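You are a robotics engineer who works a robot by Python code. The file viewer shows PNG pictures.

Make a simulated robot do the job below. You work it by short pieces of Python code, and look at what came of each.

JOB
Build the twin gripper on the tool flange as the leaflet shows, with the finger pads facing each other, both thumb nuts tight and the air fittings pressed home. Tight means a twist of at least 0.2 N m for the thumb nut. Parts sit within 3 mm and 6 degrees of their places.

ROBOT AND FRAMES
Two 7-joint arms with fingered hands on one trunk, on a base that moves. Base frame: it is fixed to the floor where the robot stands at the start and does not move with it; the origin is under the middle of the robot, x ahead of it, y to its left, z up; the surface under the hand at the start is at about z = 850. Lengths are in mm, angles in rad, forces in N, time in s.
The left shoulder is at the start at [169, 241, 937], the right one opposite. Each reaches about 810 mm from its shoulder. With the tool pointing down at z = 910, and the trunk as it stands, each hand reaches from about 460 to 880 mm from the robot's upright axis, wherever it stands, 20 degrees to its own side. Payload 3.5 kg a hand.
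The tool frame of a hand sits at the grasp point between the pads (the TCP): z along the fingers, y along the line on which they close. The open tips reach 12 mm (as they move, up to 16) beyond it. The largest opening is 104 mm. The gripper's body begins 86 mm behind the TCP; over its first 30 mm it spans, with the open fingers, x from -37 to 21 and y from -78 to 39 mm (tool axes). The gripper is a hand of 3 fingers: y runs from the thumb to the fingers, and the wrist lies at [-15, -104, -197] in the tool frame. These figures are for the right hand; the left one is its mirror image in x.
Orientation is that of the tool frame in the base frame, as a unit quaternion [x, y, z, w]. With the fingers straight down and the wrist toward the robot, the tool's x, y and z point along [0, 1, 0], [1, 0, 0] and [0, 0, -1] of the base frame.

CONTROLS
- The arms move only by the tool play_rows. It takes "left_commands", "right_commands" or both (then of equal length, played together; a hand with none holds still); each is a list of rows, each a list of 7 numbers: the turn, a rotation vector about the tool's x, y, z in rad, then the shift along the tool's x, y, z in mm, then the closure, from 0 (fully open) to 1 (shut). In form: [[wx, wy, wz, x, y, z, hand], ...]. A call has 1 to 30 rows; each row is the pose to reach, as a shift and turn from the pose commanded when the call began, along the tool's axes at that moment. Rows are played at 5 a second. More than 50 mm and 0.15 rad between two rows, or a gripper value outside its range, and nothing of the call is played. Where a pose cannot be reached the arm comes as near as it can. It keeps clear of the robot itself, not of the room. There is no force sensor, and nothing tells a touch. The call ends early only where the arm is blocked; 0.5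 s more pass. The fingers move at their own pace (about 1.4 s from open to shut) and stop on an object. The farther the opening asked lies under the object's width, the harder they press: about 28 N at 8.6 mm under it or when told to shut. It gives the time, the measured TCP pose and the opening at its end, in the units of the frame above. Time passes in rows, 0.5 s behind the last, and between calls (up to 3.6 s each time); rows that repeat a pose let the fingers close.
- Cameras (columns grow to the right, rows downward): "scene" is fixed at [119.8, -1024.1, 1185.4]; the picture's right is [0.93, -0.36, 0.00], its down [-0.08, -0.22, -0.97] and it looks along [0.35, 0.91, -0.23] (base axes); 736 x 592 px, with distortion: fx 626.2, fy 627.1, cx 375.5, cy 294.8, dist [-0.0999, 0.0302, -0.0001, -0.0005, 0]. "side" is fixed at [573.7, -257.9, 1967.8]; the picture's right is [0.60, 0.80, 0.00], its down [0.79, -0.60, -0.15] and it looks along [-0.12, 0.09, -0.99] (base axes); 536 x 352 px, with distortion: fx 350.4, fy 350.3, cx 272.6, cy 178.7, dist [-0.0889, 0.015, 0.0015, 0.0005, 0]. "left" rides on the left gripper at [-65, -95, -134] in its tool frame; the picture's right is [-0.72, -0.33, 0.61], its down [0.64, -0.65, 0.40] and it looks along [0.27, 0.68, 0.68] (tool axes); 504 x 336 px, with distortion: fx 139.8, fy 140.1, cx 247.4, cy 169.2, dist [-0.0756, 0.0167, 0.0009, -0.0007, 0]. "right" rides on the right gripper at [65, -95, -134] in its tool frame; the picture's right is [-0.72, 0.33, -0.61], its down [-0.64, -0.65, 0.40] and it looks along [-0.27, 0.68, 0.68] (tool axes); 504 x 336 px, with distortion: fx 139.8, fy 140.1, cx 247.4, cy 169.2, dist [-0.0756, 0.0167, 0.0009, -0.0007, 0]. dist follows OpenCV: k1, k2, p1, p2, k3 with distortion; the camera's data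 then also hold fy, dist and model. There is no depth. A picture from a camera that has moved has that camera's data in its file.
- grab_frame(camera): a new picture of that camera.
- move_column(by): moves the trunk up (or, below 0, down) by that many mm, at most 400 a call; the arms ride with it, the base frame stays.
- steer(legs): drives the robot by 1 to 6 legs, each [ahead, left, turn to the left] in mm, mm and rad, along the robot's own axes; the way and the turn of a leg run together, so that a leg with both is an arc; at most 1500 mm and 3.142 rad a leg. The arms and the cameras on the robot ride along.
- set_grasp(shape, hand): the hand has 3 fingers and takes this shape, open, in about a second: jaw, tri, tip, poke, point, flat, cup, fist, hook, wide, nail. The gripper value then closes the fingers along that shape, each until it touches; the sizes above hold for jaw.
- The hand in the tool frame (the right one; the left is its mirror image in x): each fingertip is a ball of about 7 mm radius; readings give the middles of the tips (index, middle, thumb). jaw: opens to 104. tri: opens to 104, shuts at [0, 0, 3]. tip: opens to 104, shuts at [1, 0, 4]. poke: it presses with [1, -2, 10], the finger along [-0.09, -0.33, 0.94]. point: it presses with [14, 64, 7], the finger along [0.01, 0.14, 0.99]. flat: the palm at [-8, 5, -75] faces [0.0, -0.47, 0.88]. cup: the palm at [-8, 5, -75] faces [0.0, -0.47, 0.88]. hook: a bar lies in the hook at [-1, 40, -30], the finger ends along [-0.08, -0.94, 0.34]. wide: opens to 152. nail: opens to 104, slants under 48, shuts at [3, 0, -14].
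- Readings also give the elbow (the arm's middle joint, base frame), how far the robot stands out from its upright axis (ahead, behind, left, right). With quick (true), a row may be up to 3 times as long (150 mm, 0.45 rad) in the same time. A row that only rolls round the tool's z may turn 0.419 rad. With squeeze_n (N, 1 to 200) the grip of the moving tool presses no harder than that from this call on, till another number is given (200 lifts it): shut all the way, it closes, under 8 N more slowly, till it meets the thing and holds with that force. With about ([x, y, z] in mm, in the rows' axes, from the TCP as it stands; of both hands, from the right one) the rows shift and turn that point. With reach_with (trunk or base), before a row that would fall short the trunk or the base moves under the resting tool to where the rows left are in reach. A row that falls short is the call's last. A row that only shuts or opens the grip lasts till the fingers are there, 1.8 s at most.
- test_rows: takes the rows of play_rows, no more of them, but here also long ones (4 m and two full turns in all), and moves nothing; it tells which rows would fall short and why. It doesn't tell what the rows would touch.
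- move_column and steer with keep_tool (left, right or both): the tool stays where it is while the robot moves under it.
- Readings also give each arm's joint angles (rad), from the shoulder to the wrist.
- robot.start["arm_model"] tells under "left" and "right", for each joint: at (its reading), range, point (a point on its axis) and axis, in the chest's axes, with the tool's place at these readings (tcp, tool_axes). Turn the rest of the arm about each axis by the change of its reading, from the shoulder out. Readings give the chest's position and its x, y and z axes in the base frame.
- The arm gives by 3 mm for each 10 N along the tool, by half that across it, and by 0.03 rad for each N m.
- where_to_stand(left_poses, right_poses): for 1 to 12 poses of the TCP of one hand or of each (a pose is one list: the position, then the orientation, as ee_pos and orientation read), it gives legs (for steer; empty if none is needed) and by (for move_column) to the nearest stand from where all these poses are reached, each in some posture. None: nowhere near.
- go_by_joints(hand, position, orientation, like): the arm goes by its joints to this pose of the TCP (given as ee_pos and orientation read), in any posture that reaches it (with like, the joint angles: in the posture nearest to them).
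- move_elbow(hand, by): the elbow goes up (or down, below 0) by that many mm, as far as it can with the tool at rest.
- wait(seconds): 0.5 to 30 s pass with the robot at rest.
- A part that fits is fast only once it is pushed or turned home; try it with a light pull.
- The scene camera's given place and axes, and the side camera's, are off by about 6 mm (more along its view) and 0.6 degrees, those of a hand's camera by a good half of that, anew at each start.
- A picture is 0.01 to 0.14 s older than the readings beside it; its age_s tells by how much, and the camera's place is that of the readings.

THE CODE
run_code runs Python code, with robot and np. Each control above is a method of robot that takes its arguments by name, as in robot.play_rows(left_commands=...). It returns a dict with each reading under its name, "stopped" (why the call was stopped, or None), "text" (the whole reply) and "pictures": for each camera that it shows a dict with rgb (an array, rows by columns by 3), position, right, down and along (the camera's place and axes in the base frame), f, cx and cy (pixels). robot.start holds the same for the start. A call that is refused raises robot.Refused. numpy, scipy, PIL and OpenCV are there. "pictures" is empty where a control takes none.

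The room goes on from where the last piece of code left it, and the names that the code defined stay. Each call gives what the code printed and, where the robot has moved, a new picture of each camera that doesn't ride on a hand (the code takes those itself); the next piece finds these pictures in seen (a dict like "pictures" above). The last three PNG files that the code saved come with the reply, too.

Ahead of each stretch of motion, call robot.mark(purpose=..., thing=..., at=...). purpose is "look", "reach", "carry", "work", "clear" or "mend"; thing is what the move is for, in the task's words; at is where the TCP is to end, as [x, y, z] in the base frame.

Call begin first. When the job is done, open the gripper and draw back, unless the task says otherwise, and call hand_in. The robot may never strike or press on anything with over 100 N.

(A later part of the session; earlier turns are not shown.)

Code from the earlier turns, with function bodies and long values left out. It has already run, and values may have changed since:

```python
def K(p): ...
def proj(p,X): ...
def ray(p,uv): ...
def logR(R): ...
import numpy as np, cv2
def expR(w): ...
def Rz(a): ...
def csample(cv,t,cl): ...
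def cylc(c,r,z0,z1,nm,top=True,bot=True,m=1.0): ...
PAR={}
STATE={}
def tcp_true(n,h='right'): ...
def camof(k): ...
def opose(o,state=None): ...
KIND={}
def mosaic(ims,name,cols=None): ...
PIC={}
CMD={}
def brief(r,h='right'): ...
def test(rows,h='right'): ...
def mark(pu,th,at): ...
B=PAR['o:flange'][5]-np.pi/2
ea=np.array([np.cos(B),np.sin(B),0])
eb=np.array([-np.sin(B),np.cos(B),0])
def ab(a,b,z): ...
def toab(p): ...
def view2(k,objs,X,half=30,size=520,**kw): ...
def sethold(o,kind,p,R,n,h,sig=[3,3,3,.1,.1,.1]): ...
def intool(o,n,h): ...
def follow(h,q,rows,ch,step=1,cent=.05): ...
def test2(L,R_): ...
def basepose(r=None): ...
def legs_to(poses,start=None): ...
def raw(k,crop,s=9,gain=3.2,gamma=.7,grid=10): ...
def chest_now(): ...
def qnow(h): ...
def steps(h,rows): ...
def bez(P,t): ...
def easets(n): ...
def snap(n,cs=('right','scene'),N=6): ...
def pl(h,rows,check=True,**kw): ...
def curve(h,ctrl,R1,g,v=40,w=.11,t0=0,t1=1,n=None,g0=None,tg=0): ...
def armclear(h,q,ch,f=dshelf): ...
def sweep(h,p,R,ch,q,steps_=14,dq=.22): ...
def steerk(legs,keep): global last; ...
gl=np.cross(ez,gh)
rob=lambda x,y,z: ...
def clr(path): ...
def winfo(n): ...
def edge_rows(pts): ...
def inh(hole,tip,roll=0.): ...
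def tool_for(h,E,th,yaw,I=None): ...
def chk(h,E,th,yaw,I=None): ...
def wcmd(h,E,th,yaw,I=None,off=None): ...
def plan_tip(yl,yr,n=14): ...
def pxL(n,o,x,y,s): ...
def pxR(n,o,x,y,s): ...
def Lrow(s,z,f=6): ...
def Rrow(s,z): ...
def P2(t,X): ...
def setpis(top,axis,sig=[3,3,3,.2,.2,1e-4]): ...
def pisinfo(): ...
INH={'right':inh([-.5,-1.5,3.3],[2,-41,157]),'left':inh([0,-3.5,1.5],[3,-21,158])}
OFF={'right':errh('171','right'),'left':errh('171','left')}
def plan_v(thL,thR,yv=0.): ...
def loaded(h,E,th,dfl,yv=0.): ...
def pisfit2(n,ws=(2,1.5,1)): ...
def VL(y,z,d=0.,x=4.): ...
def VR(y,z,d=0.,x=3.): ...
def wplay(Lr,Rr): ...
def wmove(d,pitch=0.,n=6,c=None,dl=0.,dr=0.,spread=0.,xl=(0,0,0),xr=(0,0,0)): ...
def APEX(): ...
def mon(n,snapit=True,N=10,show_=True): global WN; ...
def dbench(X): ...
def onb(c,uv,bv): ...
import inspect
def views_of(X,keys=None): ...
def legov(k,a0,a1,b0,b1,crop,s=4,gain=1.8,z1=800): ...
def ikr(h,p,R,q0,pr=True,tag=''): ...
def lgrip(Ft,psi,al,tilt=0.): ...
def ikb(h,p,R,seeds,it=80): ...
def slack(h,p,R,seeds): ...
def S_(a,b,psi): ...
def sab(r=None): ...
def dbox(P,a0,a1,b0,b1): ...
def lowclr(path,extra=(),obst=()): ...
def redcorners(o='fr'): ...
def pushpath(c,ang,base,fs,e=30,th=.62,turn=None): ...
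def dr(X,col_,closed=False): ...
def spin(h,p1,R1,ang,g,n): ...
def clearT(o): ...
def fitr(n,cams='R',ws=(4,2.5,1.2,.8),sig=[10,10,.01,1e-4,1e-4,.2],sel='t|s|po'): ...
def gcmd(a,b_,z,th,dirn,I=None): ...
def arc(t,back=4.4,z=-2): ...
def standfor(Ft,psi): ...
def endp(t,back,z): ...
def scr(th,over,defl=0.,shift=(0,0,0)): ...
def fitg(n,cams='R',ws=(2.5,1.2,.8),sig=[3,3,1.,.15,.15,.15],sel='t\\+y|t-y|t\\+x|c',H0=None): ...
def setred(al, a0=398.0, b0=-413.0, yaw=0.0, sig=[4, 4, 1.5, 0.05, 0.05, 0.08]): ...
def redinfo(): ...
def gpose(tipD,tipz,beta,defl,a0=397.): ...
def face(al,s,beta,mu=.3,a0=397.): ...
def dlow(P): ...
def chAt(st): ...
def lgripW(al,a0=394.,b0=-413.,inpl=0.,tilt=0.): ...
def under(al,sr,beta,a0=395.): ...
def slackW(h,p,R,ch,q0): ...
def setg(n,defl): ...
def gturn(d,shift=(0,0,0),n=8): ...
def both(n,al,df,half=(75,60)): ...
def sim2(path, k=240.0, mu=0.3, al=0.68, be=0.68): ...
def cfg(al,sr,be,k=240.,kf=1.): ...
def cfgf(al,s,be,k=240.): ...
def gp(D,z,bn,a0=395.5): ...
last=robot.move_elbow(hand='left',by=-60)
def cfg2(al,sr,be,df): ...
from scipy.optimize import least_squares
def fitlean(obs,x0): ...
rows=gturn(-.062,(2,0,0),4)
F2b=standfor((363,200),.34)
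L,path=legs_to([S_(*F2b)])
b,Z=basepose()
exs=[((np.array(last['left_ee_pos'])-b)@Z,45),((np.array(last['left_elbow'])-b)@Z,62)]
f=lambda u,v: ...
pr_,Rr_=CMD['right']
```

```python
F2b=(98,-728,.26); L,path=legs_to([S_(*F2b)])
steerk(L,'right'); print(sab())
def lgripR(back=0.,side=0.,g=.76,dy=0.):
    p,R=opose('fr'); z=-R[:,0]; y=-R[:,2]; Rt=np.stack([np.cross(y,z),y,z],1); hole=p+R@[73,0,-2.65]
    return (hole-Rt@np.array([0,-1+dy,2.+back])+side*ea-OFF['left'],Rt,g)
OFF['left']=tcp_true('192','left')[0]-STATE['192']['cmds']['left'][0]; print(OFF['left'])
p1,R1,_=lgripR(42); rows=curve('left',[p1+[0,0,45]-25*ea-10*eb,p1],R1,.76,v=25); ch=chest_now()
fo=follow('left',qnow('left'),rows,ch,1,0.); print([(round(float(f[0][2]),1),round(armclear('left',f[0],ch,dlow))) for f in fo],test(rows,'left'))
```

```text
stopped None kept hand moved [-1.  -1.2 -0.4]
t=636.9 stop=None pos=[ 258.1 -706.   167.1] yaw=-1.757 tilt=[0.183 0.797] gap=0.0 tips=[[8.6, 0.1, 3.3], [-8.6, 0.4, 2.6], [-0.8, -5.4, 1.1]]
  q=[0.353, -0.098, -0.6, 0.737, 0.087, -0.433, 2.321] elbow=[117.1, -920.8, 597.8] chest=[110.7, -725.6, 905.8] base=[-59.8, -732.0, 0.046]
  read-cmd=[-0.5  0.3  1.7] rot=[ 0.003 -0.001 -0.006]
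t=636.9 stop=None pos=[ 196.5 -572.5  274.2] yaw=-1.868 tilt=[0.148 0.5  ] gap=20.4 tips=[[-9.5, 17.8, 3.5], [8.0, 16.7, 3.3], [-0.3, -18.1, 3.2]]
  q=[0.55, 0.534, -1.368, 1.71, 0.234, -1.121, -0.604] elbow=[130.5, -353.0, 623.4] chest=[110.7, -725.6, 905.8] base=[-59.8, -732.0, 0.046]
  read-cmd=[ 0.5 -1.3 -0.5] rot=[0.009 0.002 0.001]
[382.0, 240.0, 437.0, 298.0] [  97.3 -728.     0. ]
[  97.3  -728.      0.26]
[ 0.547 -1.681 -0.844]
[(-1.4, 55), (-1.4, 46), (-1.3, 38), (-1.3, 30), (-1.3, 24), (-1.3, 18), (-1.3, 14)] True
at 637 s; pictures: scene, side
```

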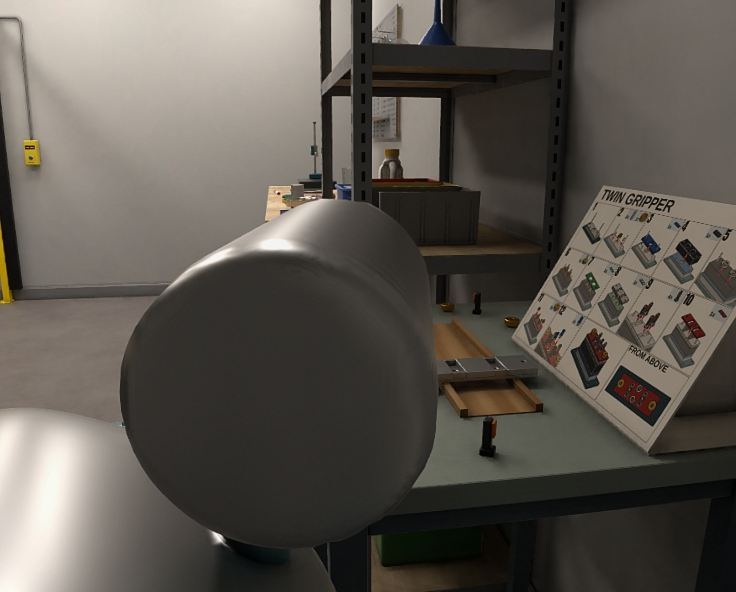

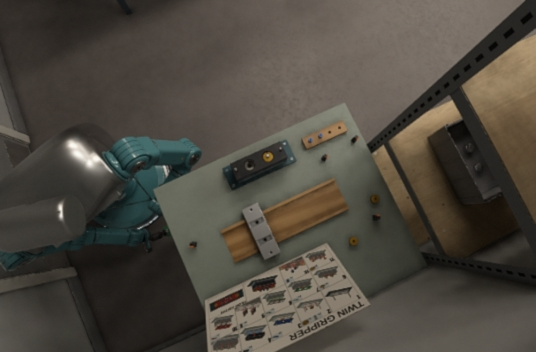

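```python
mark('mend','red cover',p1); pl('left',rows[:4],check=False)
print(round(armclear('left',qnow('left'),chest_now(),dlow)))
last=robot.move_elbow(hand='left',by=-40); brief(last,'left')
ch=chest_now(); fo=follow('left',qnow('left'),rows[4:]+[lgripR(20),lgripR(0)],ch,1,0.); print([(round(float(f[0][2]),1),round(armclear('left',f[0],ch,dlow))) for f in fo])
```

```text
t=638.3 stop=None pos=[ 245.1 -591.5  219.1] yaw=-1.793 tilt=[0.117 0.512] gap=25.6 tips=[[-9.7, 19.5, 4.3], [9.4, 19.3, 4.2], [0.6, -21.3, 3.2]]
  q=[0.63, 0.347, -1.326, 1.326, 0.318, -0.96, -0.67] elbow=[158.9, -403.5, 609.4] chest=[110.7, -725.7, 905.8] base=[-59.9, -732.1, 0.046]
  read-cmd=[ 0.4 -2.2  0. ] rot=[ 0.009 -0.003  0.005]
  TEXT: left joints allow a turn about the tool's z of: [1.222, -0.873]
32
t=639.0 stop=None pos=[ 244.6 -591.4  219.2] yaw=-1.796 tilt=[0.116 0.51 ] gap=25.6 tips=[[-9.7, 19.5, 4.3], [9.4, 19.3, 4.2], [0.6, -21.3, 3.2]]
  q=[0.532, 0.316, -1.162, 1.323, 0.265, -0.988, -0.794] elbow=[136.0, -415.9, 599.9] chest=[110.2, -725.6, 908.7] base=[-59.9, -732.1, 0.046]
  read-cmd=[-0.1 -2.1  0.1] rot=[ 0.007 -0.001  0.003]
  TEXT: left hand out of reach, approached as far as the arm can: row 1
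[(-1.2, 36), (-1.1, 31), (-1.1, 28), (-1.1, 24), (-1.1, 19)]
at 639 s; pictures: scene, side
```

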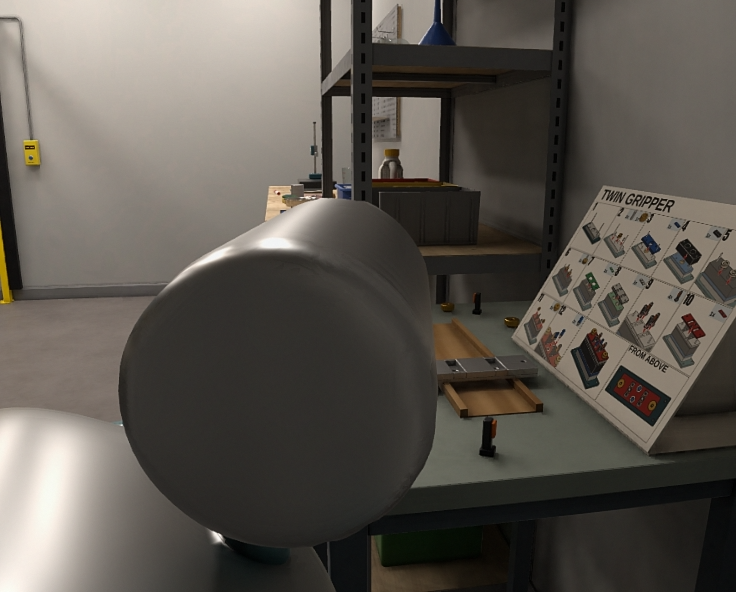

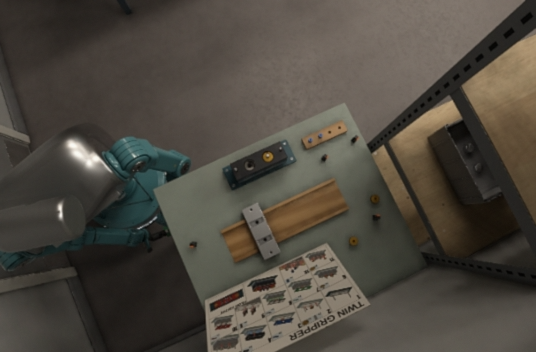

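```python
p1,R1,_=lgripR(35); rows=curve('left',[p1+[0,0,14]-6*eb,p1],R1,.76,v=16); pl('left',rows)
print('clear',round(armclear('left',qnow('left'),chest_now(),dlow)))
snap('193',('right','left'),N=2)
setg('193',.07); fitg('193',ws=(4,3,2,1.2,.8),sel='t\\+y|t-y|c',H0=[0,-4,-1],sig=[2,1.5,1.,.2,.2,.2])
im=view2('193R',['fr','rgr'],ab(400,-500,135),half=(65,65),size=850,gain=2.2,lines=True,pts=False)
mosaic([im,view2('193L',['fr'],ab(400,-490,125),half=(50,50),size=850,gain=2,lines=True,pts=False)],'a.png')
```

```text
t=640.4 stop=None pos=[ 276.9 -589.8  167.5] yaw=-1.749 tilt=[0.089 0.521] gap=25.6 tips=[[-9.7, 19.5, 4.3], [9.4, 19.3, 4.2], [0.6, -21.3, 3.2]]
  q=[0.634, 0.141, -1.145, 0.876, 0.356, -0.768, -0.899] elbow=[173.0, -463.5, 599.4] chest=[110.4, -725.6, 908.6] base=[-59.9, -732.1, 0.046]
  read-cmd=[ 0.7 -1.8 -1. ] rot=[0.012 0.002 0.003]
  TEXT: left joints allow a turn about the tool's z of: [0.524, -1.047]
clear 27
rgr hole [ 0.2 -4.7 -1.5] tip [ -8.2 -30.9 154.1] roll -0.033
gasket edge ab [[366.7, -493.4, 102.6], [422.6, -490.0, 103.5]] th 1.122
at 640 s; pictures: scene, side, a.png
```

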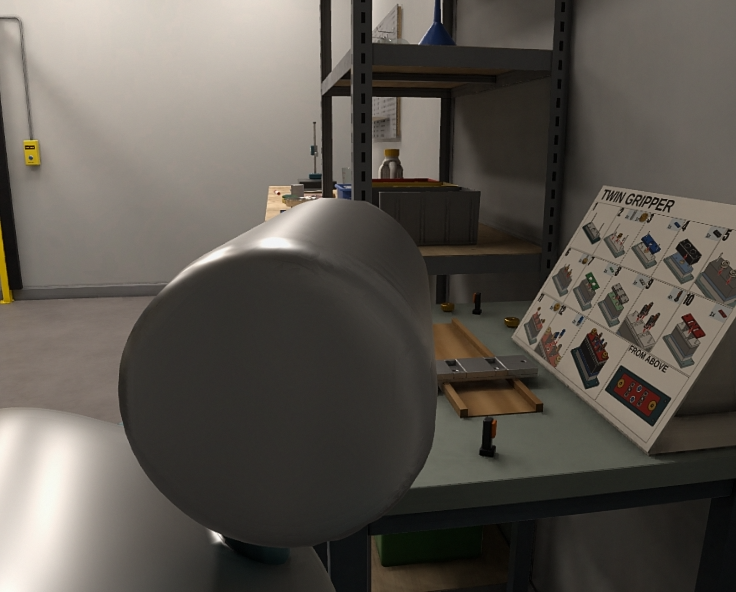

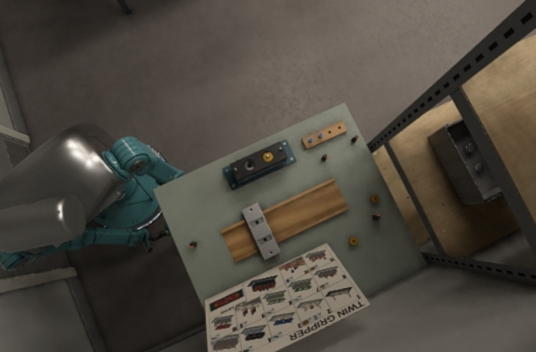

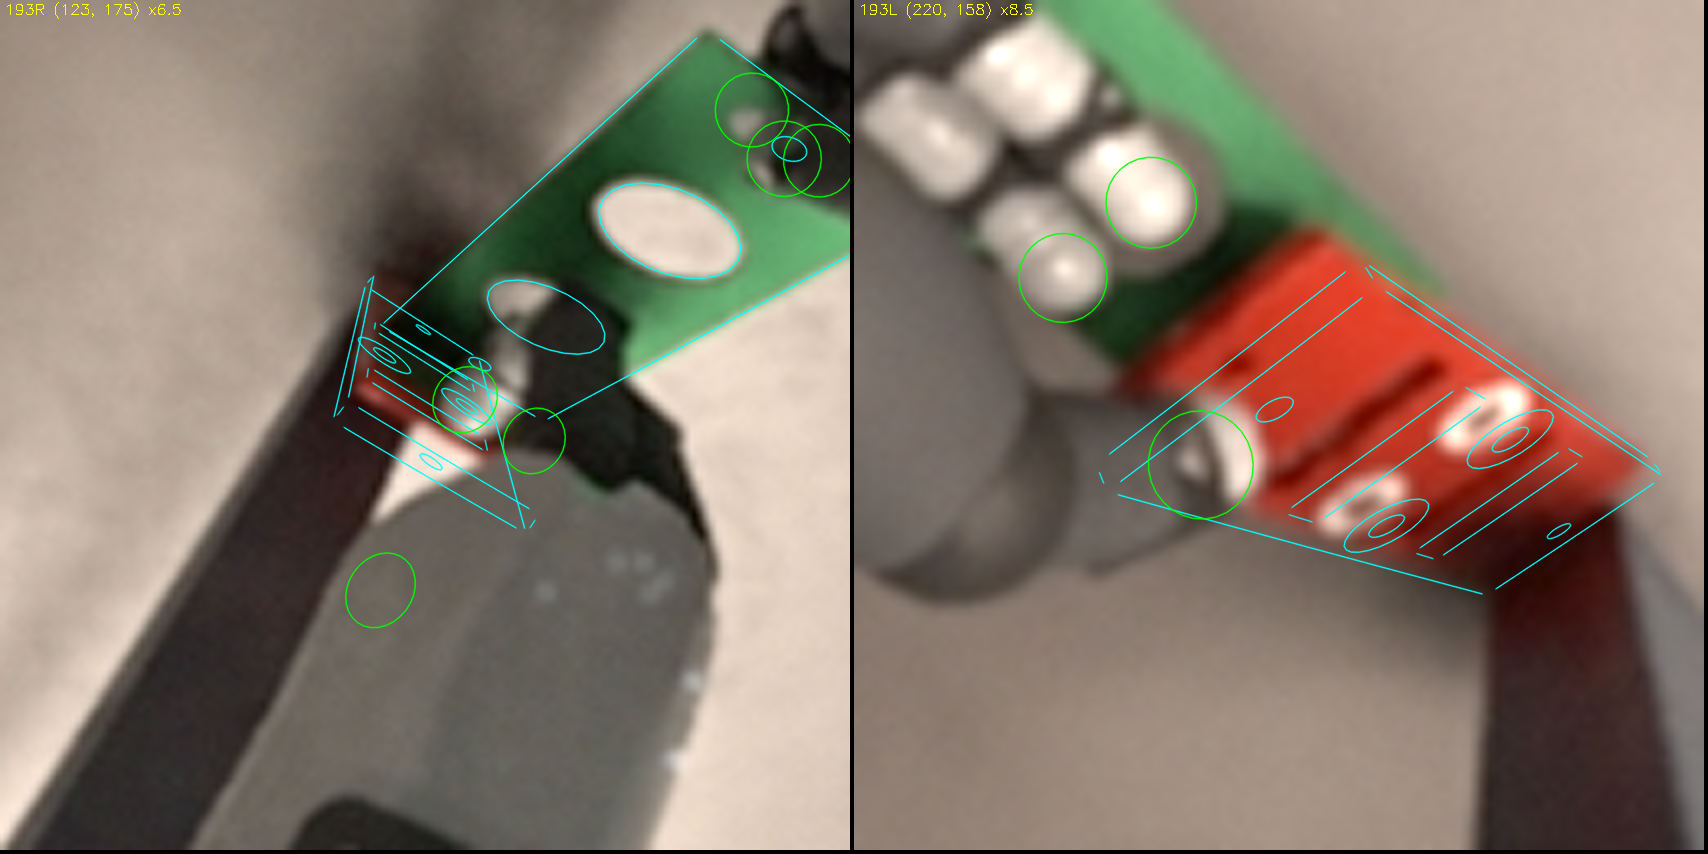

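```python
g_=lambda u,v:np.array([220+(u-854)/8.5-.5,158+v/8.5-.5])
obs=[('193L',(85,-28,0),g_(1325,238)),('193L',(73,0,0),g_(1236,360)),('193L',(0,-16,1),g_(1485,415)),('193L',(0,16,1),g_(1362,502)),('193L',(-85,-28,0),g_(1640,472))]
def res(x):
    setred(x[0],x[1],x[2],x[3]); PAR['o:fr'][2]+=x[4]; p,R=opose('fr'); return np.r_[np.concatenate([proj(camof(k),p+R@np.array(X,float))[0]-uv for k,X,uv in obs])/.5,(x[1]-393)/4,(x[2]+413)/4,(x[3]-.03)/.03,x[4]/2]
r=least_squares(res,[1.,393,-413,.03,0]); res(r.x); print(r.x.round(3),r.fun.round(1))
fitr('193',cams='L',ws=(1.5,1.2,.8),sig=[2,2,2,.015,.015,.03],sel='t\\+x|t-y|po|sA|sB|h\\+'); redinfo()
pl_,Rl=intool('fr','193','left'); print('hole in tool',(pl_+Rl@[73,0,-2.65]).round(1),'axis',(-Rl[:,0]).round(3),'normal',Rl[:,2].round(3))
mosaic([view2('193L',['fr'],ab(400,-490,125),half=(50,50),size=850,gain=2,lines=True,pts=True)],'a.png')
OFF['left']=tcp_true('193','left')[0]-CMD['left'][0]; print(OFF)
rows=[lgripR(b_) for b_ in (28,20,12,6,2,0)]; print([toab(r[0]).round(1) for r in rows],test(rows,'left'))
fo=follow('left',qnow('left'),rows,chest_now(),1,0.); print([(round(float(f[0][2]),1),round(armclear('left',f[0],chest_now(),dlow))) for f in fo])
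```

```text
[   0.98   395.014 -416.886    0.029   -1.301] [ 0.8 -0.6 -0.6  0.2 -0.9  0.8 -0.4  0.2  1.2 -0.6  0.5 -1.  -0.  -0.7]
red ab [ 394.9 -464.    74.7] ang -1.527 tilt [-0.969  0.169]
red foot [[421.0, -420.2, 1.0], [365.0, -422.6, 1.1]] end [[425.2, -514.3, 142.5], [369.3, -516.7, 142.6]] alpha 0.984
hole in tool [ 1.4  8.3 34.2] axis [-0.001 -0.03   1.   ] normal [-0.005 -1.    -0.03 ]
{'right': array([-1.3,  0.9,  0.9]), 'left': array([ 0.56 , -2.089, -1.002])}
[array([ 396.7, -522.1,  159.5]), array([ 396.5, -517.7,  152.8]), array([ 396.3, -513.3,  146.1]), array([ 396.1, -509.9,  141.2]), array([ 396. , -507.7,  137.8]), array([ 396. , -506.6,  136.2])] True
[(-1.1, 29), (-1.1, 28), (-1.1, 27), (-1.1, 27), (-1.1, 28), (-1.1, 28)]
at 640 s; pictures: scene, side, a.png
```

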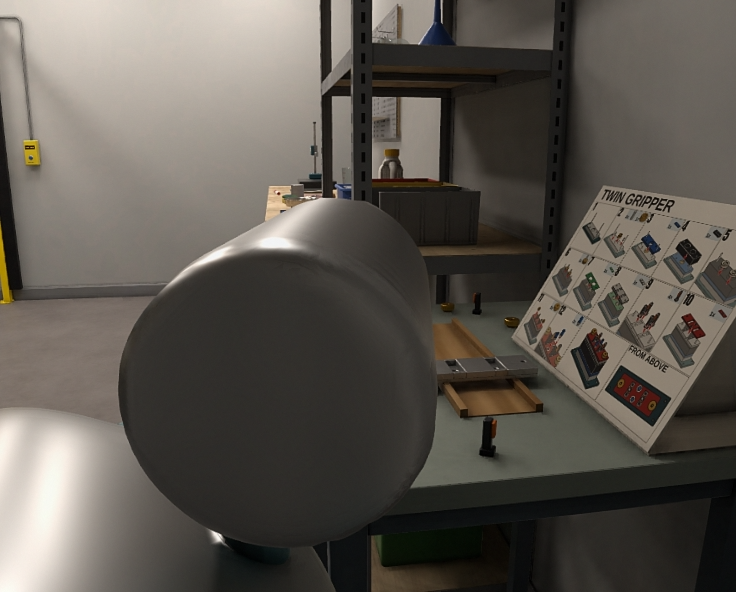

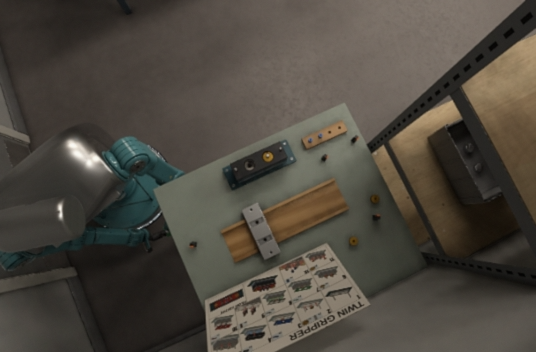

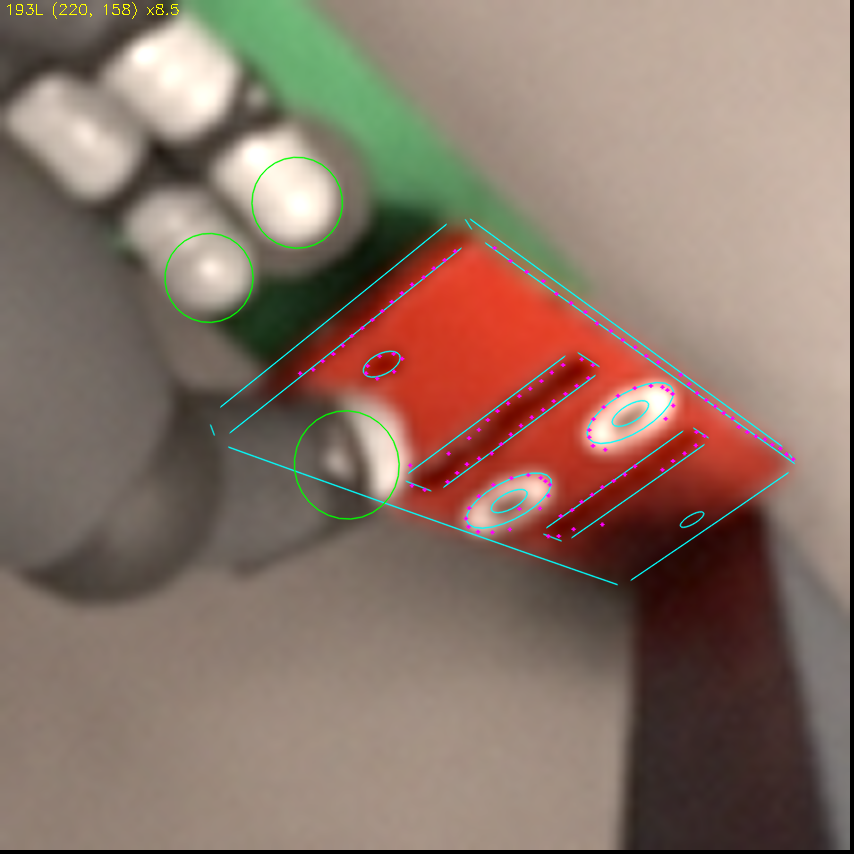

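```python
rows=[lgripR(b_,g=.85,dy=dy) for b_,dy in ((30,4),(24,2.5),(17,2.5),(11,3),(6,3.8),(2,3.8),(0,3.8))]
mark('mend','red cover',rows[-1][0]); pl('left',rows)
snap('194',('left',),N=2)
fitr('194',cams='L',ws=(3,2,1.2,.8),sig=[3,3,3,.03,.03,.03],sel='t\\+x|t-y|t\\+y|po|sA|sB'); redinfo()
pl_,Rl=intool('fr','194','left'); print('hole in tool',(pl_+Rl@[73,0,-2.65]).round(1),'axis',(-Rl[:,0]).round(3),'normal',Rl[:,2].round(3))
mosaic([view2('194L',['fr'],ab(400,-490,125),half=(55,50),size=850,gain=2,lines=True,pts=True)],'a.png')
```

```text
t=642.0 stop=None pos=[ 279.5 -577.2  136.9] yaw=-1.742 tilt=[0.091 0.552] gap=16.3 tips=[[-8.2, 15.8, 3.8], [9.5, 15.2, 4.1], [-0.4, -15.9, 2.8]]
  q=[0.702, -0.028, -1.131, 0.447, 0.41, -0.559, -1.005] elbow=[194.4, -515.9, 604.3] chest=[110.4, -725.5, 908.6] base=[-59.9, -732.1, 0.046]
  read-cmd=[-0.1 -1.  -1.4] rot=[0.007 0.001 0.003]
  TEXT: left joints allow a turn about the tool's z of: [0.0, -0.524]
red ab [ 393.4 -465.    76.7] ang -1.549 tilt [-0.979  0.18 ]
red foot [[420.9, -422.4, 2.7], [364.9, -423.9, 2.2]] end [[422.2, -514.9, 145.3], [366.2, -516.4, 144.8]] alpha 0.995
hole in tool [-2.   2.5 -0.5] axis [0.019 0.018 1.   ] normal [ 0.01  -1.     0.018]
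at 642 s; pictures: scene, side, a.png
```

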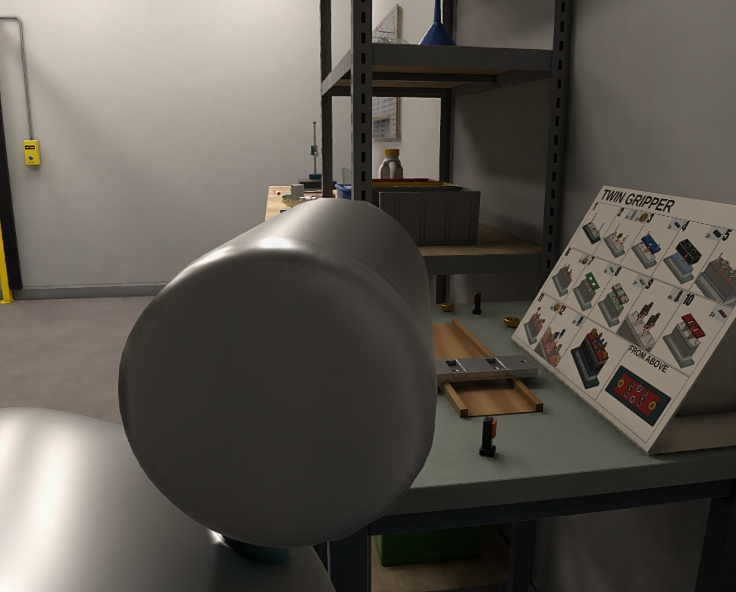

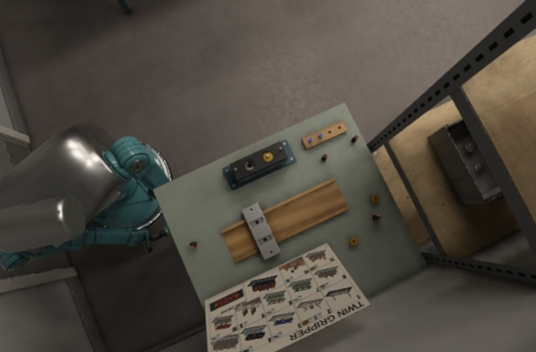

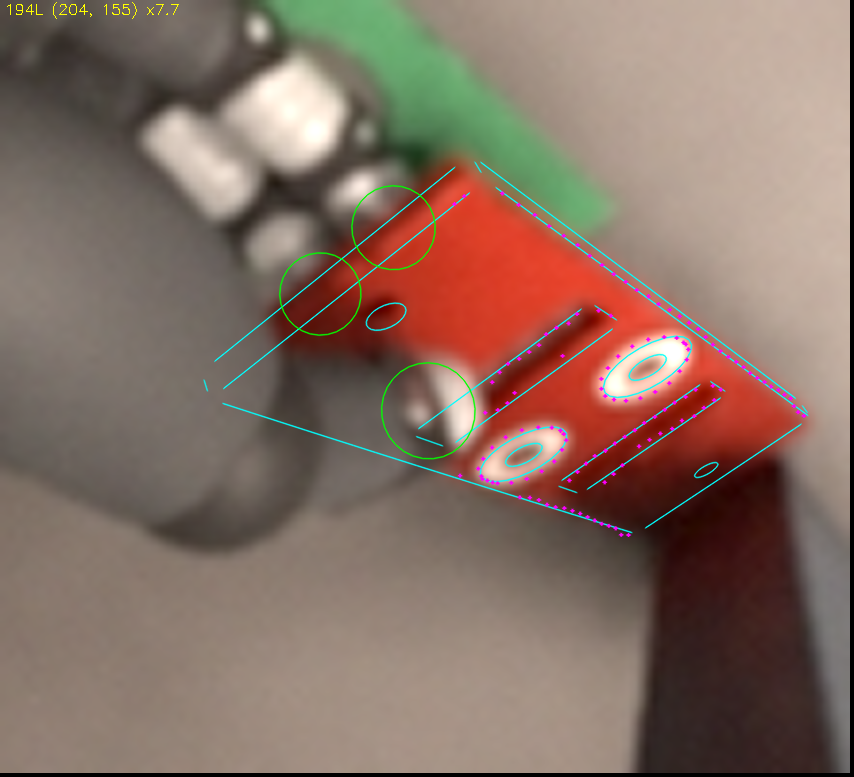

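```python
snap('194',('left',),N=8)
mosaic([raw('194L',(232,168,314,232),s=16,gain=2.2)],'a.png')
def blob(k,uv,r,dark=True):
    f=PIC[k]['f32'][...,0] if dark else PIC[k]['f32'][...,2]; vv,uu=np.mgrid[:f.shape[0],:f.shape[1]]; m=np.hypot(uu-uv[0],vv-uv[1])<=r
    w=(np.median(f[m])-f) if dark else (f-np.percentile(f[m],20)); w=np.clip(w,0,None)*m; w=np.clip(w-.3*w.max(),0,None); return np.array([(w*uu).sum(),(w*vv).sum()])/w.sum()
uvh=blob('194L',(253.3,195.2),4); print(uvh)
c=camof('194L'); d=ray(c,uvh[None])[0]; tp,tR=tcp_true('194','left'); o=tR.T@(c['position']-tp); dl=tR.T@d
for y in (-1,0,1,2,3): print(y,(o+dl*(y-o[1])/dl[1]).round(1))
```

```text
[251.726 196.314]
-1 [-0.4 -1.  -2.5]
0 [ 0.2  0.  -1.1]
1 [0.9 1.  0.3]
2 [1.6 2.  1.8]
3 [2.3 3.  3.2]
at 642 s; pictures: a.png
```

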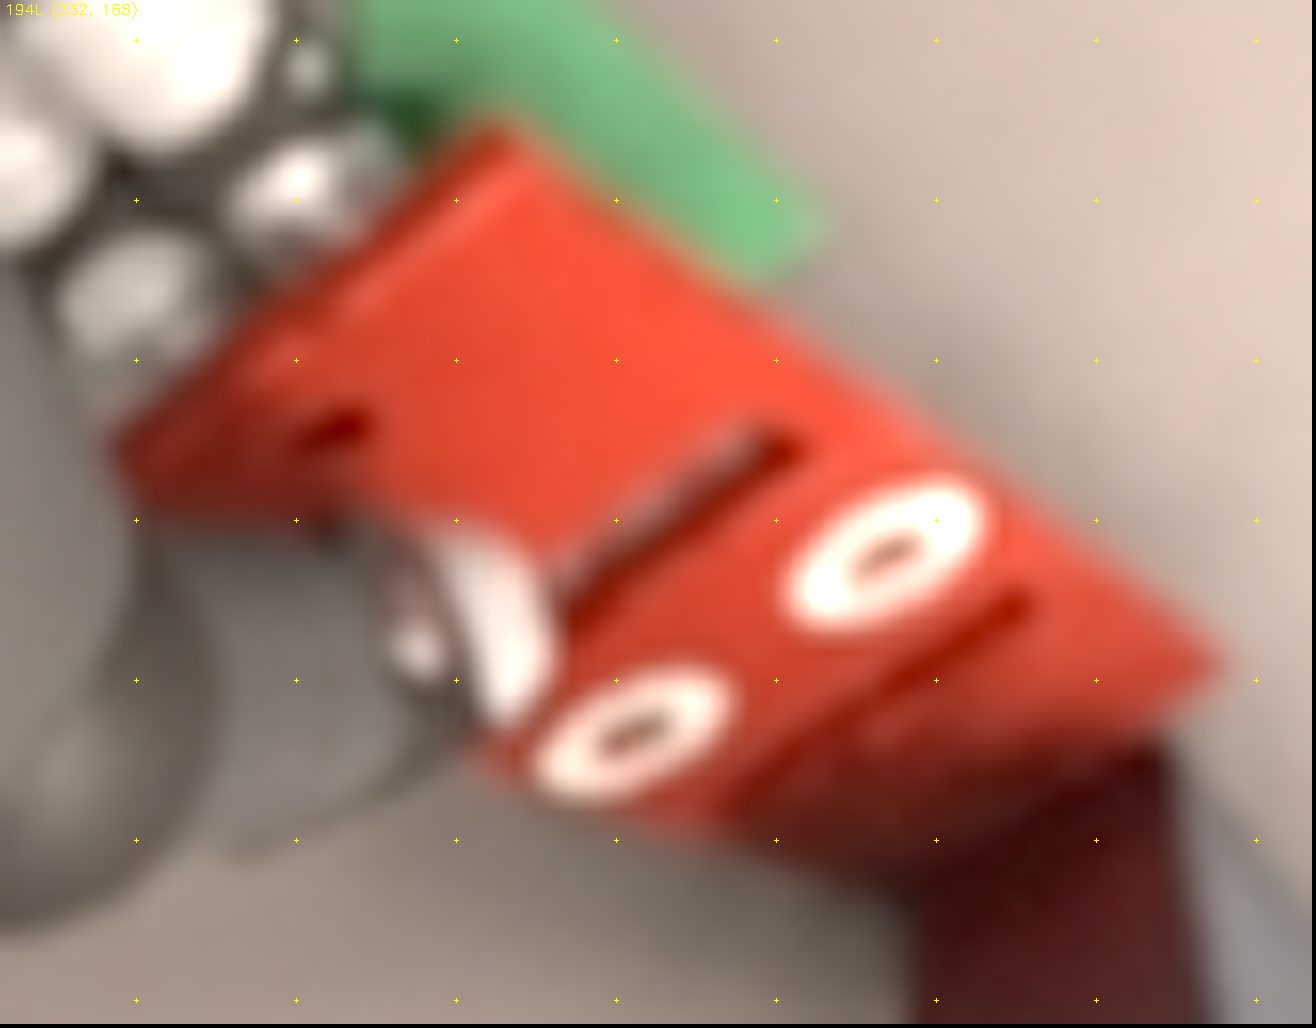

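```python
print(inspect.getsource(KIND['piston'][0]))
setpis(ab(312,264,16)+27.4*(Rz(B+np.radians(191))@[1,0,0]),Rz(B+np.radians(191))@[1,0,0.001])
ims=[view2(k,['fp'],ab(312,264,16),half=(20,16),size=600,gain=1.5,lines=True,pts=False) for k in ('178R','182L','183L')]
mosaic(ims,'a.png')
```

```text
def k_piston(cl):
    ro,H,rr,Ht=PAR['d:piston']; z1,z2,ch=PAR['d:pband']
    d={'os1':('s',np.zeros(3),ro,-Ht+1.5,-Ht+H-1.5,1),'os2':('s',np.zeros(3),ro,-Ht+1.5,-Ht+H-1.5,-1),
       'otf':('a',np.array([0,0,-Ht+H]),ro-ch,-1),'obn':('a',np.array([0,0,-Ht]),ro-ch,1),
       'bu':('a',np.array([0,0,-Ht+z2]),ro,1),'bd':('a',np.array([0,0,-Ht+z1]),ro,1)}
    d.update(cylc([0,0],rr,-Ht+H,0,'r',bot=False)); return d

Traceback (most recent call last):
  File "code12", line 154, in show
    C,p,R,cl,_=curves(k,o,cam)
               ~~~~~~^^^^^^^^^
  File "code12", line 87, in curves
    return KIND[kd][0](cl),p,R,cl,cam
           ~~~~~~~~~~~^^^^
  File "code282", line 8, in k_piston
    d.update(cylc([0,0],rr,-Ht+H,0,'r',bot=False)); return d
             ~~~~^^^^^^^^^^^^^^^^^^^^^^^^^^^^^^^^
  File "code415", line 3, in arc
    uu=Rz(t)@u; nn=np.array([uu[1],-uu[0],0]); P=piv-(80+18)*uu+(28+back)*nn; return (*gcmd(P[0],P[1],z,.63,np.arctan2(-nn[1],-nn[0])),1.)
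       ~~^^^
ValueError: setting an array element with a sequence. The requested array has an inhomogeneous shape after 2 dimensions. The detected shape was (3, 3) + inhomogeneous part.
at 642 s; pictures: none, as the robot has not moved
```

```python
import linecache, ast
defs={}
for fn in sorted([k for k in linecache.cache if k.startswith('code')],key=lambda s:int(s[4:])):
    src=''.join(linecache.getlines(fn))
    try: t=ast.parse(src)
    except Exception: continue
    for nd in t.body:
        if isinstance(nd,ast.FunctionDef): defs.setdefault(nd.name,[]).append((int(fn[4:]),ast.get_source_segment(src,nd)))
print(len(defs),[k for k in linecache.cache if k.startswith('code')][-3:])
for nm,v in defs.items():
    g_now=globals().get(nm)
    if (v[-1][0]>=395 and v[0][0]<395) or not callable(g_now): print(nm,[x[0] for x in v],type(g_now).__name__)
print(defs['arc'][0][1])
```

```text
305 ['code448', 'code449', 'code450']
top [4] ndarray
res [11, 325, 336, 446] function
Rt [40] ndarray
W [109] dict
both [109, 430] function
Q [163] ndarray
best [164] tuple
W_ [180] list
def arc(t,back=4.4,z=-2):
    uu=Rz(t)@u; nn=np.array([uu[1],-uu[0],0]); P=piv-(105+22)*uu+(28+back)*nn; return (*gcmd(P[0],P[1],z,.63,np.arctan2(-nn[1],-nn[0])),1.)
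at 642 s; pictures: none, as the robot has not moved
```

```python
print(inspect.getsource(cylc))
import re as _re
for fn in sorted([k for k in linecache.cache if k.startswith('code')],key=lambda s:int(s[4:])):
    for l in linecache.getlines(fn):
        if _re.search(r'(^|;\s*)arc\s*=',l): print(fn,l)
print(defs['both'][0][1]); print(defs['W_'][0][1])
# names that older helpers read as globals and that I have assigned in this context
import builtins
new=set()
for fn in [k for k in linecache.cache if k.startswith('code') and int(k[4:])>=398]:
    try: t=ast.parse(''.join(linecache.getlines(fn)))
    except Exception: continue
    for nd in t.body:
        if isinstance(nd,ast.FunctionDef): new.add(nd.name)
        else:
            for x in ast.walk(nd):
                if isinstance(x,ast.Name) and isinstance(x.ctx,ast.Store): new.add(x.id)
import dis
def gl(co):
    s={i.argval for i in dis.get_instructions(co) if i.opname=='LOAD_GLOBAL'}
    for k in co.co_consts:
        if hasattr(k,'co_code'): s|=gl(k)
    return s
for nm,fo in list(globals().items()):
    if inspect.isfunction(fo) and fo.__code__.co_filename.startswith('code') and int(fo.__code__.co_filename[4:])<398:
        hit=(gl(fo.__code__)&new)-{'last'}
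        if hit: print(nm,fo.__code__.co_filename,hit)
```

```text
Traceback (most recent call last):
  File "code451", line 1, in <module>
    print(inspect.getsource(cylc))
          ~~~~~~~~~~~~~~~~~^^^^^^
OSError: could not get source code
at 642 s; pictures: none, as the robot has not moved
```

```python
import re as _re, dis
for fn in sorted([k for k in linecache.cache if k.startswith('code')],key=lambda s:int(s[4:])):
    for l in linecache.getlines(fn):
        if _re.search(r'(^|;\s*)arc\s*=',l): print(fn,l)
print(cylc.__code__.co_filename); dis.dis(cylc) if False else None
print([ (i.opname,i.argval) for i in dis.get_instructions(cylc) if i.opname in('LOAD_GLOBAL','LOAD_CONST','LOAD_FAST','CALL','LOAD_SMALL_INT')][:120])
print(defs['both'][0][1]); print(defs['W_'][0][1])
new=set()
for fn in [k for k in linecache.cache if k.startswith('code') and int(k[4:])>=398]:
    try: t=ast.parse(''.join(linecache.getlines(fn)))
    except Exception: continue
    for nd in t.body:
        if isinstance(nd,ast.FunctionDef): new.add(nd.name)
        else:
            for x in ast.walk(nd):
                if isinstance(x,ast.Name) and isinstance(x.ctx,ast.Store): new.add(x.id)
def gl(co):
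    s={i.argval for i in dis.get_instructions(co) if i.opname=='LOAD_GLOBAL'}
    for k in co.co_consts:
        if hasattr(k,'co_code'): s|=gl(k)
    return s
for nm,fo in list(globals().items()):
    if inspect.isfunction(fo) and fo.__code__.co_filename.startswith('code') and int(fo.__code__.co_filename[4:])<398:
        hit=(gl(fo.__code__)&new)-{'last'}
        if hit: print(nm,fo.__code__.co_filename,hit)
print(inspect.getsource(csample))
```

```text
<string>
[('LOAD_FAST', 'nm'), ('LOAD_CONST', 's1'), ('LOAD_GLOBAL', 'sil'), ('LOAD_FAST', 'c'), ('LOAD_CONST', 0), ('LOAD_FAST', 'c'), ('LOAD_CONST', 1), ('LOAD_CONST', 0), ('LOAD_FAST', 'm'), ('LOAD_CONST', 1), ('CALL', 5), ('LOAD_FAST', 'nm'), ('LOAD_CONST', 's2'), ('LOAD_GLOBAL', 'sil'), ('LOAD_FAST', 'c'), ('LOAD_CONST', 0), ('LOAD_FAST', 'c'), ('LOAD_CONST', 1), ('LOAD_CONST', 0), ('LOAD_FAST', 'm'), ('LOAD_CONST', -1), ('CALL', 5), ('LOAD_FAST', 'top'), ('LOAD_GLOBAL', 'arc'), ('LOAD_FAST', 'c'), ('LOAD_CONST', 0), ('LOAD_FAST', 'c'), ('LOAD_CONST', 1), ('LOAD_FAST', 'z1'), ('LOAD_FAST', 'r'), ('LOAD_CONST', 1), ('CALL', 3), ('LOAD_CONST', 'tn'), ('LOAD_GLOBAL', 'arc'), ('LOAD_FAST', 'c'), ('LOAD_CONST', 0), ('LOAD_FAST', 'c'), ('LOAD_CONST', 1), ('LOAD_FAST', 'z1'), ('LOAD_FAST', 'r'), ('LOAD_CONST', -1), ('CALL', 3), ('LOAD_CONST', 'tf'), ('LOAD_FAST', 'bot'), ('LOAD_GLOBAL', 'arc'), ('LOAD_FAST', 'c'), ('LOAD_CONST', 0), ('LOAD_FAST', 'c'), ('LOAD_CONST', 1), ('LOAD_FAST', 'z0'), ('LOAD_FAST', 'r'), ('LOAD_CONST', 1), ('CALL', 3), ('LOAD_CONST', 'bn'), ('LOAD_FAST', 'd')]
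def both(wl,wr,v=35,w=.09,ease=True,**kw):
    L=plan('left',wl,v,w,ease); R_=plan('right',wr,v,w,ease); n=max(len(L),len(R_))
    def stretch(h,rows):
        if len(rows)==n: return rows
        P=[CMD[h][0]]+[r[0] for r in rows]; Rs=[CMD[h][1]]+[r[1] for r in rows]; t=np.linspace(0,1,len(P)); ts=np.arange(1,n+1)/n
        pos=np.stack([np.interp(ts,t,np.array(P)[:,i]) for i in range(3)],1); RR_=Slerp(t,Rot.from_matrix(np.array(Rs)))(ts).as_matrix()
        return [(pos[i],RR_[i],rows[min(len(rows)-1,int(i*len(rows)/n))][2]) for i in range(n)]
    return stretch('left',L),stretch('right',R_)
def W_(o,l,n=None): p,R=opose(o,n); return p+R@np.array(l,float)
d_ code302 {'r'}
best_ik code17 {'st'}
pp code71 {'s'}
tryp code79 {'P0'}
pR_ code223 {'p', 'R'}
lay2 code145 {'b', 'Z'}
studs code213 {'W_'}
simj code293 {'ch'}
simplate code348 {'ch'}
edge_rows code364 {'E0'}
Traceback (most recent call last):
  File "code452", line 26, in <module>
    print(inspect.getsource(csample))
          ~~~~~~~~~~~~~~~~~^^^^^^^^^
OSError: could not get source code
at 642 s; pictures: none, as the robot has not moved
```

```python
arc=lambda c,r,s:('a',np.array(c,float),r,s)
exec(defs['W_'][0][1]); exec(defs['both'][0][1])
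print(cylc([0,0],4.6,-22,0,'r',bot=False))
ims=[view2(k,['fp'],ab(312,264,16),half=(20,16),size=600,gain=1.5,lines=True,pts=False) for k in ('178R','182L','183L')]
mosaic(ims,'a.png')
```

```text
{'rs1': ('s', array([0., 0., 0.]), 4.6, -21.0, -1.0, 1), 'rs2': ('s', array([0., 0., 0.]), 4.6, -21.0, -1.0, -1), 'rtn': ('a', array([0., 0., 0.]), 4.6, 1), 'rtf': ('a', array([0., 0., 0.]), 4.6, -1)}
at 642 s; pictures: a.png
```

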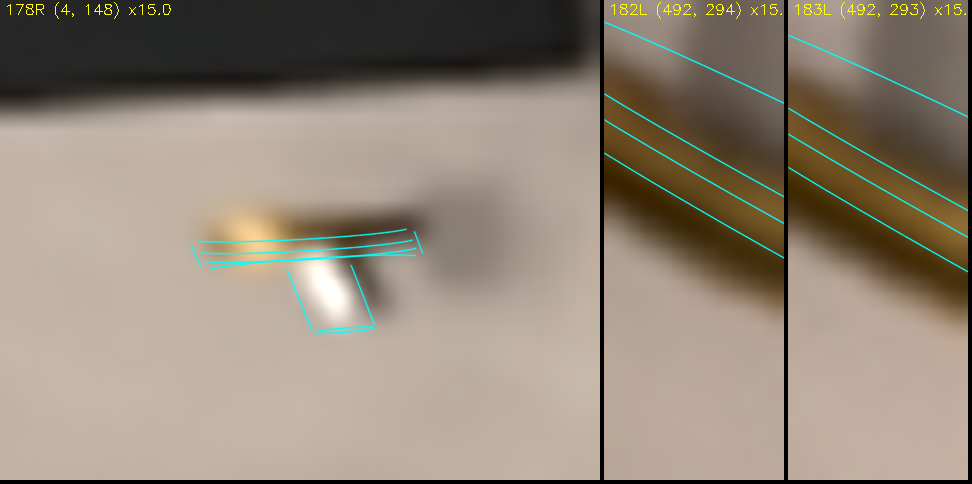

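```python
b,Z=basepose(); ch=chest_now()
p,R=CMD['left']; pG=p+R@np.array([-1.2,2.,-1.7])
def Vpose(h,E,th,defl=0.,pitch=0.,yaw=0.,c=None):
    """robot frame; whole V pitched (front up) about c"""
    p,R=tool_for(h,E,th,yaw); Hh=np.array([-1,-2.4,2.3]) if h=='right' else np.array([-.5,-3.5,1.5]); R2=R@expR([defl,0,0]); p=p+R@Hh-R2@Hh
    Q=expR(-pitch*(Rz(yaw)@[0,1,0])); c=np.array(E,float) if c is None else np.array(c,float); return c+Q@(p-c),Q@R2
def toW(h,pR,g=1.):
    b,Z=basepose(); return (b+Z@pR[0]-OFF[h],Z@pR[1],g)
pLo,RLo=Vpose('left',(330,50,45),.6,pitch=.15); pRo,RRo=Vpose('right',(330,-50,45),.6,pitch=.15); print(pLo,pRo)
def bez_rows(p0,R0,ctrl,R1,n,ang=0.,t0=0.,g=1.):
    P=[p0]+[np.array(c,float) for c in ctrl]; dw=logR(R1@(Rz(ang)@R0).T); out=[]
    for f in easets(n):
        k=np.clip((f-t0)/(1-t0),0,1); out.append((bez(P,f),expR(dw*k)@Rz(ang*k)@R0,g))
    return out
Lb=[(pG-s*R[:,2],R,1.) for s in (4,12,26)]
Lb+=bez_rows(Lb[-1][0],R,[Lb[-1][0]+[0,0,70]-30*eb,rob(365,60,320)],R,6)
Ls=bez_rows(Lb[-1][0],R,[rob(385,50,350),rob(345,110,300)],Z@RLo,26,ang=np.pi+F2b[2]-.03)
pr_,Rr_=CMD['right']; Rb=[(pr_-s*eb+[0,0,s*.3],Rr_,1.) for s in (0,4,14)]; Rb+=bez_rows(Rb[-1][0],Rr_,[Rb[-1][0]-60*eb+[0,0,20],rob(320,-250,230)],Z@RRo,6)
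print(steps('left',Lb+Ls),steps('right',Rb))
fo=follow('left',qnow('left'),Lb+Ls,ch,1,.02); print([round(armclear('left',f[0],ch,dlow)) for f in fo]); print(np.round([f[0] for f in fo[::6]+fo[-1:]],2),max(f[1] for f in fo))
tips=[(((r[0]+r[1]@[0,-18,160])-b)@Z) for r in Lb+Ls]; print([(round(np.hypot(*t[:2])),round(t[2]),round(dlow(b+Z@t))) for t in tips[::2]])
n=len(Lb+Ls); print(test2(Lb+Ls,Rb+[Rb[-1]]*(n-len(Rb))))
PS=np.array([312.,264.]); psi=-.17; P3b=(*(PS-Rz(psi)[:2,:2]@[328,0]),psi); print(np.round(P3b,2))
exs=[(pLo,45),(pRo,45),(pLo+RLo@[-65,-95,-134],25),(pRo+RRo@[65,-95,-134],25)]
exd=[((345,110,0),45),((345,110,0)+RLo@[-65,-95,-134],25),((320,-250,0),45),((320,-250,0)+RRo@[65,-95,-134],25)]
L3,path=legs_to([S_(-60,-640,.05),S_(-75,250,-.15),S_(*P3b)]); print(np.round(L3,2),lowclr(path,exd,[np.r_[PS,0]]),lowclr(path[-1:],exs))
```

```text
[310.532 143.008 173.619] [ 311.299 -142.171  175.447]
(np.float64(38.080415650259894), np.float64(0.13523881303916085)) (np.float64(67.18265678333192), np.float64(0.1344087149302018))
[27, 27, 29, 30, 32, 30, 25, 17, 12, 11, 12, 13, 14, 16, 18, 20, 23, 27, 31, 36, 43, 47, 51, 55, 60, 65, 69, 74, 69, 63, 58, 54, 52, 49, 48]
[[ 0.69  0.   -1.14  0.53  0.39 -0.59 -0.97]
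 [ 0.62  0.22 -1.16  1.4   0.26 -1.21 -0.7 ]
 [ 0.65  0.2  -1.09  1.58  0.22 -1.42 -0.25]
 [ 0.54  0.2  -0.95  1.65  0.06 -1.45  0.45]
 [ 0.35  0.19 -0.77  1.73 -0.14 -1.44  1.11]
 [ 0.1   0.09 -0.56  1.77 -0.34 -1.33  1.74]
 [-0.03 -0.01 -0.42  1.75 -0.45 -1.2   2.1 ]] 4.267517541475922e-12
[(436, 19, 0), (428, 37, 5), (418, 81, 23), (414, 145, 45), (419, 197, 62), (404, 201, 63), (381, 204, 72), (357, 206, 87), (333, 206, 109), (311, 205, 133), (295, 201, 157), (286, 197, 178), (286, 192, 196), (293, 187, 210), (308, 182, 218), (328, 177, 220), (351, 172, 214), (368, 169, 206)]
True
[-11.27 319.49  -0.17]
[[-142.04  111.48   -0.21]
 [ -59.56  889.62   -0.2 ]
 [  51.84   78.76   -0.02]] {'chest': 60, 'base_leg': 161, 'wall': 259, 'hand_leg': 47, 'base_obj': 88} {'chest': 60, 'base_leg': 161, 'wall': 999, 'hand_leg': 47, 'base_obj': 999}
at 642 s; pictures: scene, side
```

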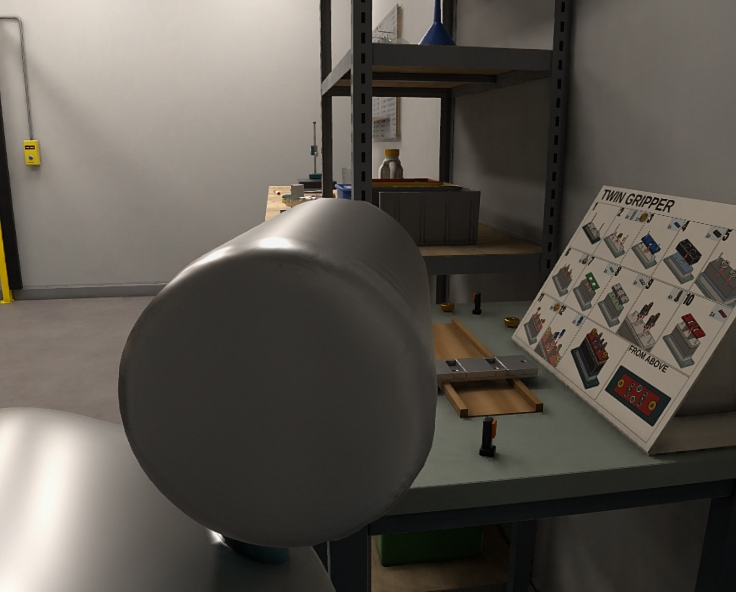

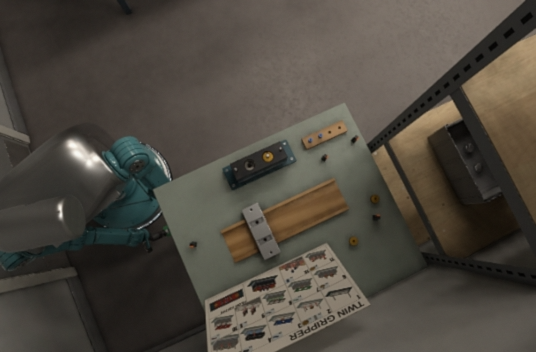

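```python
Lb=[(pG-s*R[:,2],R,1.) for s in (4,12,26)]
Lb+=bez_rows(Lb[-1][0],R,[Lb[-1][0]+[0,0,60]-35*eb-25*ea,rob(335,55,315)],R,6)
Ls=bez_rows(Lb[-1][0],R,[rob(385,40,370),rob(345,130,290)],Z@RLo,26,ang=np.pi+F2b[2]-.03)
Rb=[(pr_-s*eb+[0,0,s*.3],Rr_,1.) for s in (0,4,14)]; Rb+=bez_rows(Rb[-1][0],Rr_,[Rb[-1][0]-60*eb+[0,0,20],rob(320,-240,225)],Z@RRo,10)
fo=follow('left',qnow('left'),Lb+Ls,ch,1,.02); print([round(armclear('left',f[0],ch,dlow)) for f in fo],steps('left',Lb+Ls),steps('right',Rb))
L3,path=legs_to([S_(-60,-640,.05),S_(-75,250,-.15),S_(*P3b)]); print(lowclr(path,exs+[((330,50,0),30),((330,-50,0),30)],[np.r_[PS,0]]))
mark('mend','red cover',pG)
pl('left',[(pG,R,.85),(pG,R,1.),(pG,R,1.)],squeeze_n=200); TG0=last['time']
wplay(Lb[:4],Rb[:4])
snap('195',('left',),N=1)
pl_,Rl=INH['left']; tp,tR=tcp_true('195','left'); sethold('lred','red',tp+tR@pl_,tR@Rl,'195','left')
mosaic([view2('195L',['lred'],tp+tR@[0,0,60],half=(65,55),size=850,gain=2,lines=True,pts=False)],'a.png')
```

```text
[27, 27, 29, 34, 42, 46, 45, 40, 36, 35, 35, 35, 36, 36, 37, 39, 41, 43, 47, 51, 55, 58, 60, 63, 66, 68, 71, 70, 61, 53, 46, 41, 36, 31, 29] (np.float64(38.857434511655825), np.float64(0.13523881303916085)) (np.float64(37.87466152119635), np.float64(0.07467150829455661))
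{'chest': 60, 'base_leg': 161, 'wall': 259, 'hand_leg': 46, 'base_obj': 88}
t=643.8 stop=None pos=[ 279.5 -579.5  136.3] yaw=-1.740 tilt=[0.088 0.55 ] gap=0.1 tips=[[-12.3, 2.4, 2.9], [9.3, 6.1, 3.8], [1.4, -8.4, 1.5]]
  q=[0.7, -0.03, -1.131, 0.449, 0.407, -0.559, -1.002] elbow=[194.8, -515.9, 606.0] chest=[110.4, -725.5, 908.6] base=[-59.9, -732.1, 0.046]
  read-cmd=[ 1.5 -1.  -2.3] rot=[0.004 0.002 0.005]
  TEXT: left joints allow a turn about the tool's z of: [0.0, -0.524]
t 645.7 L [[-10.1, 4.7, 4.1], [11.1, 3.8, 3.3], [-1.4, -7.2, 1.9]] R [[8.9, -0.1, 2.5], [-10.0, 0.5, 3.3], [-0.8, -5.4, 1.1]] [[1.0, -1.7, -0.8], [0.4, 0.9, 0.7]]
at 646 s; pictures: scene, side, a.png
```

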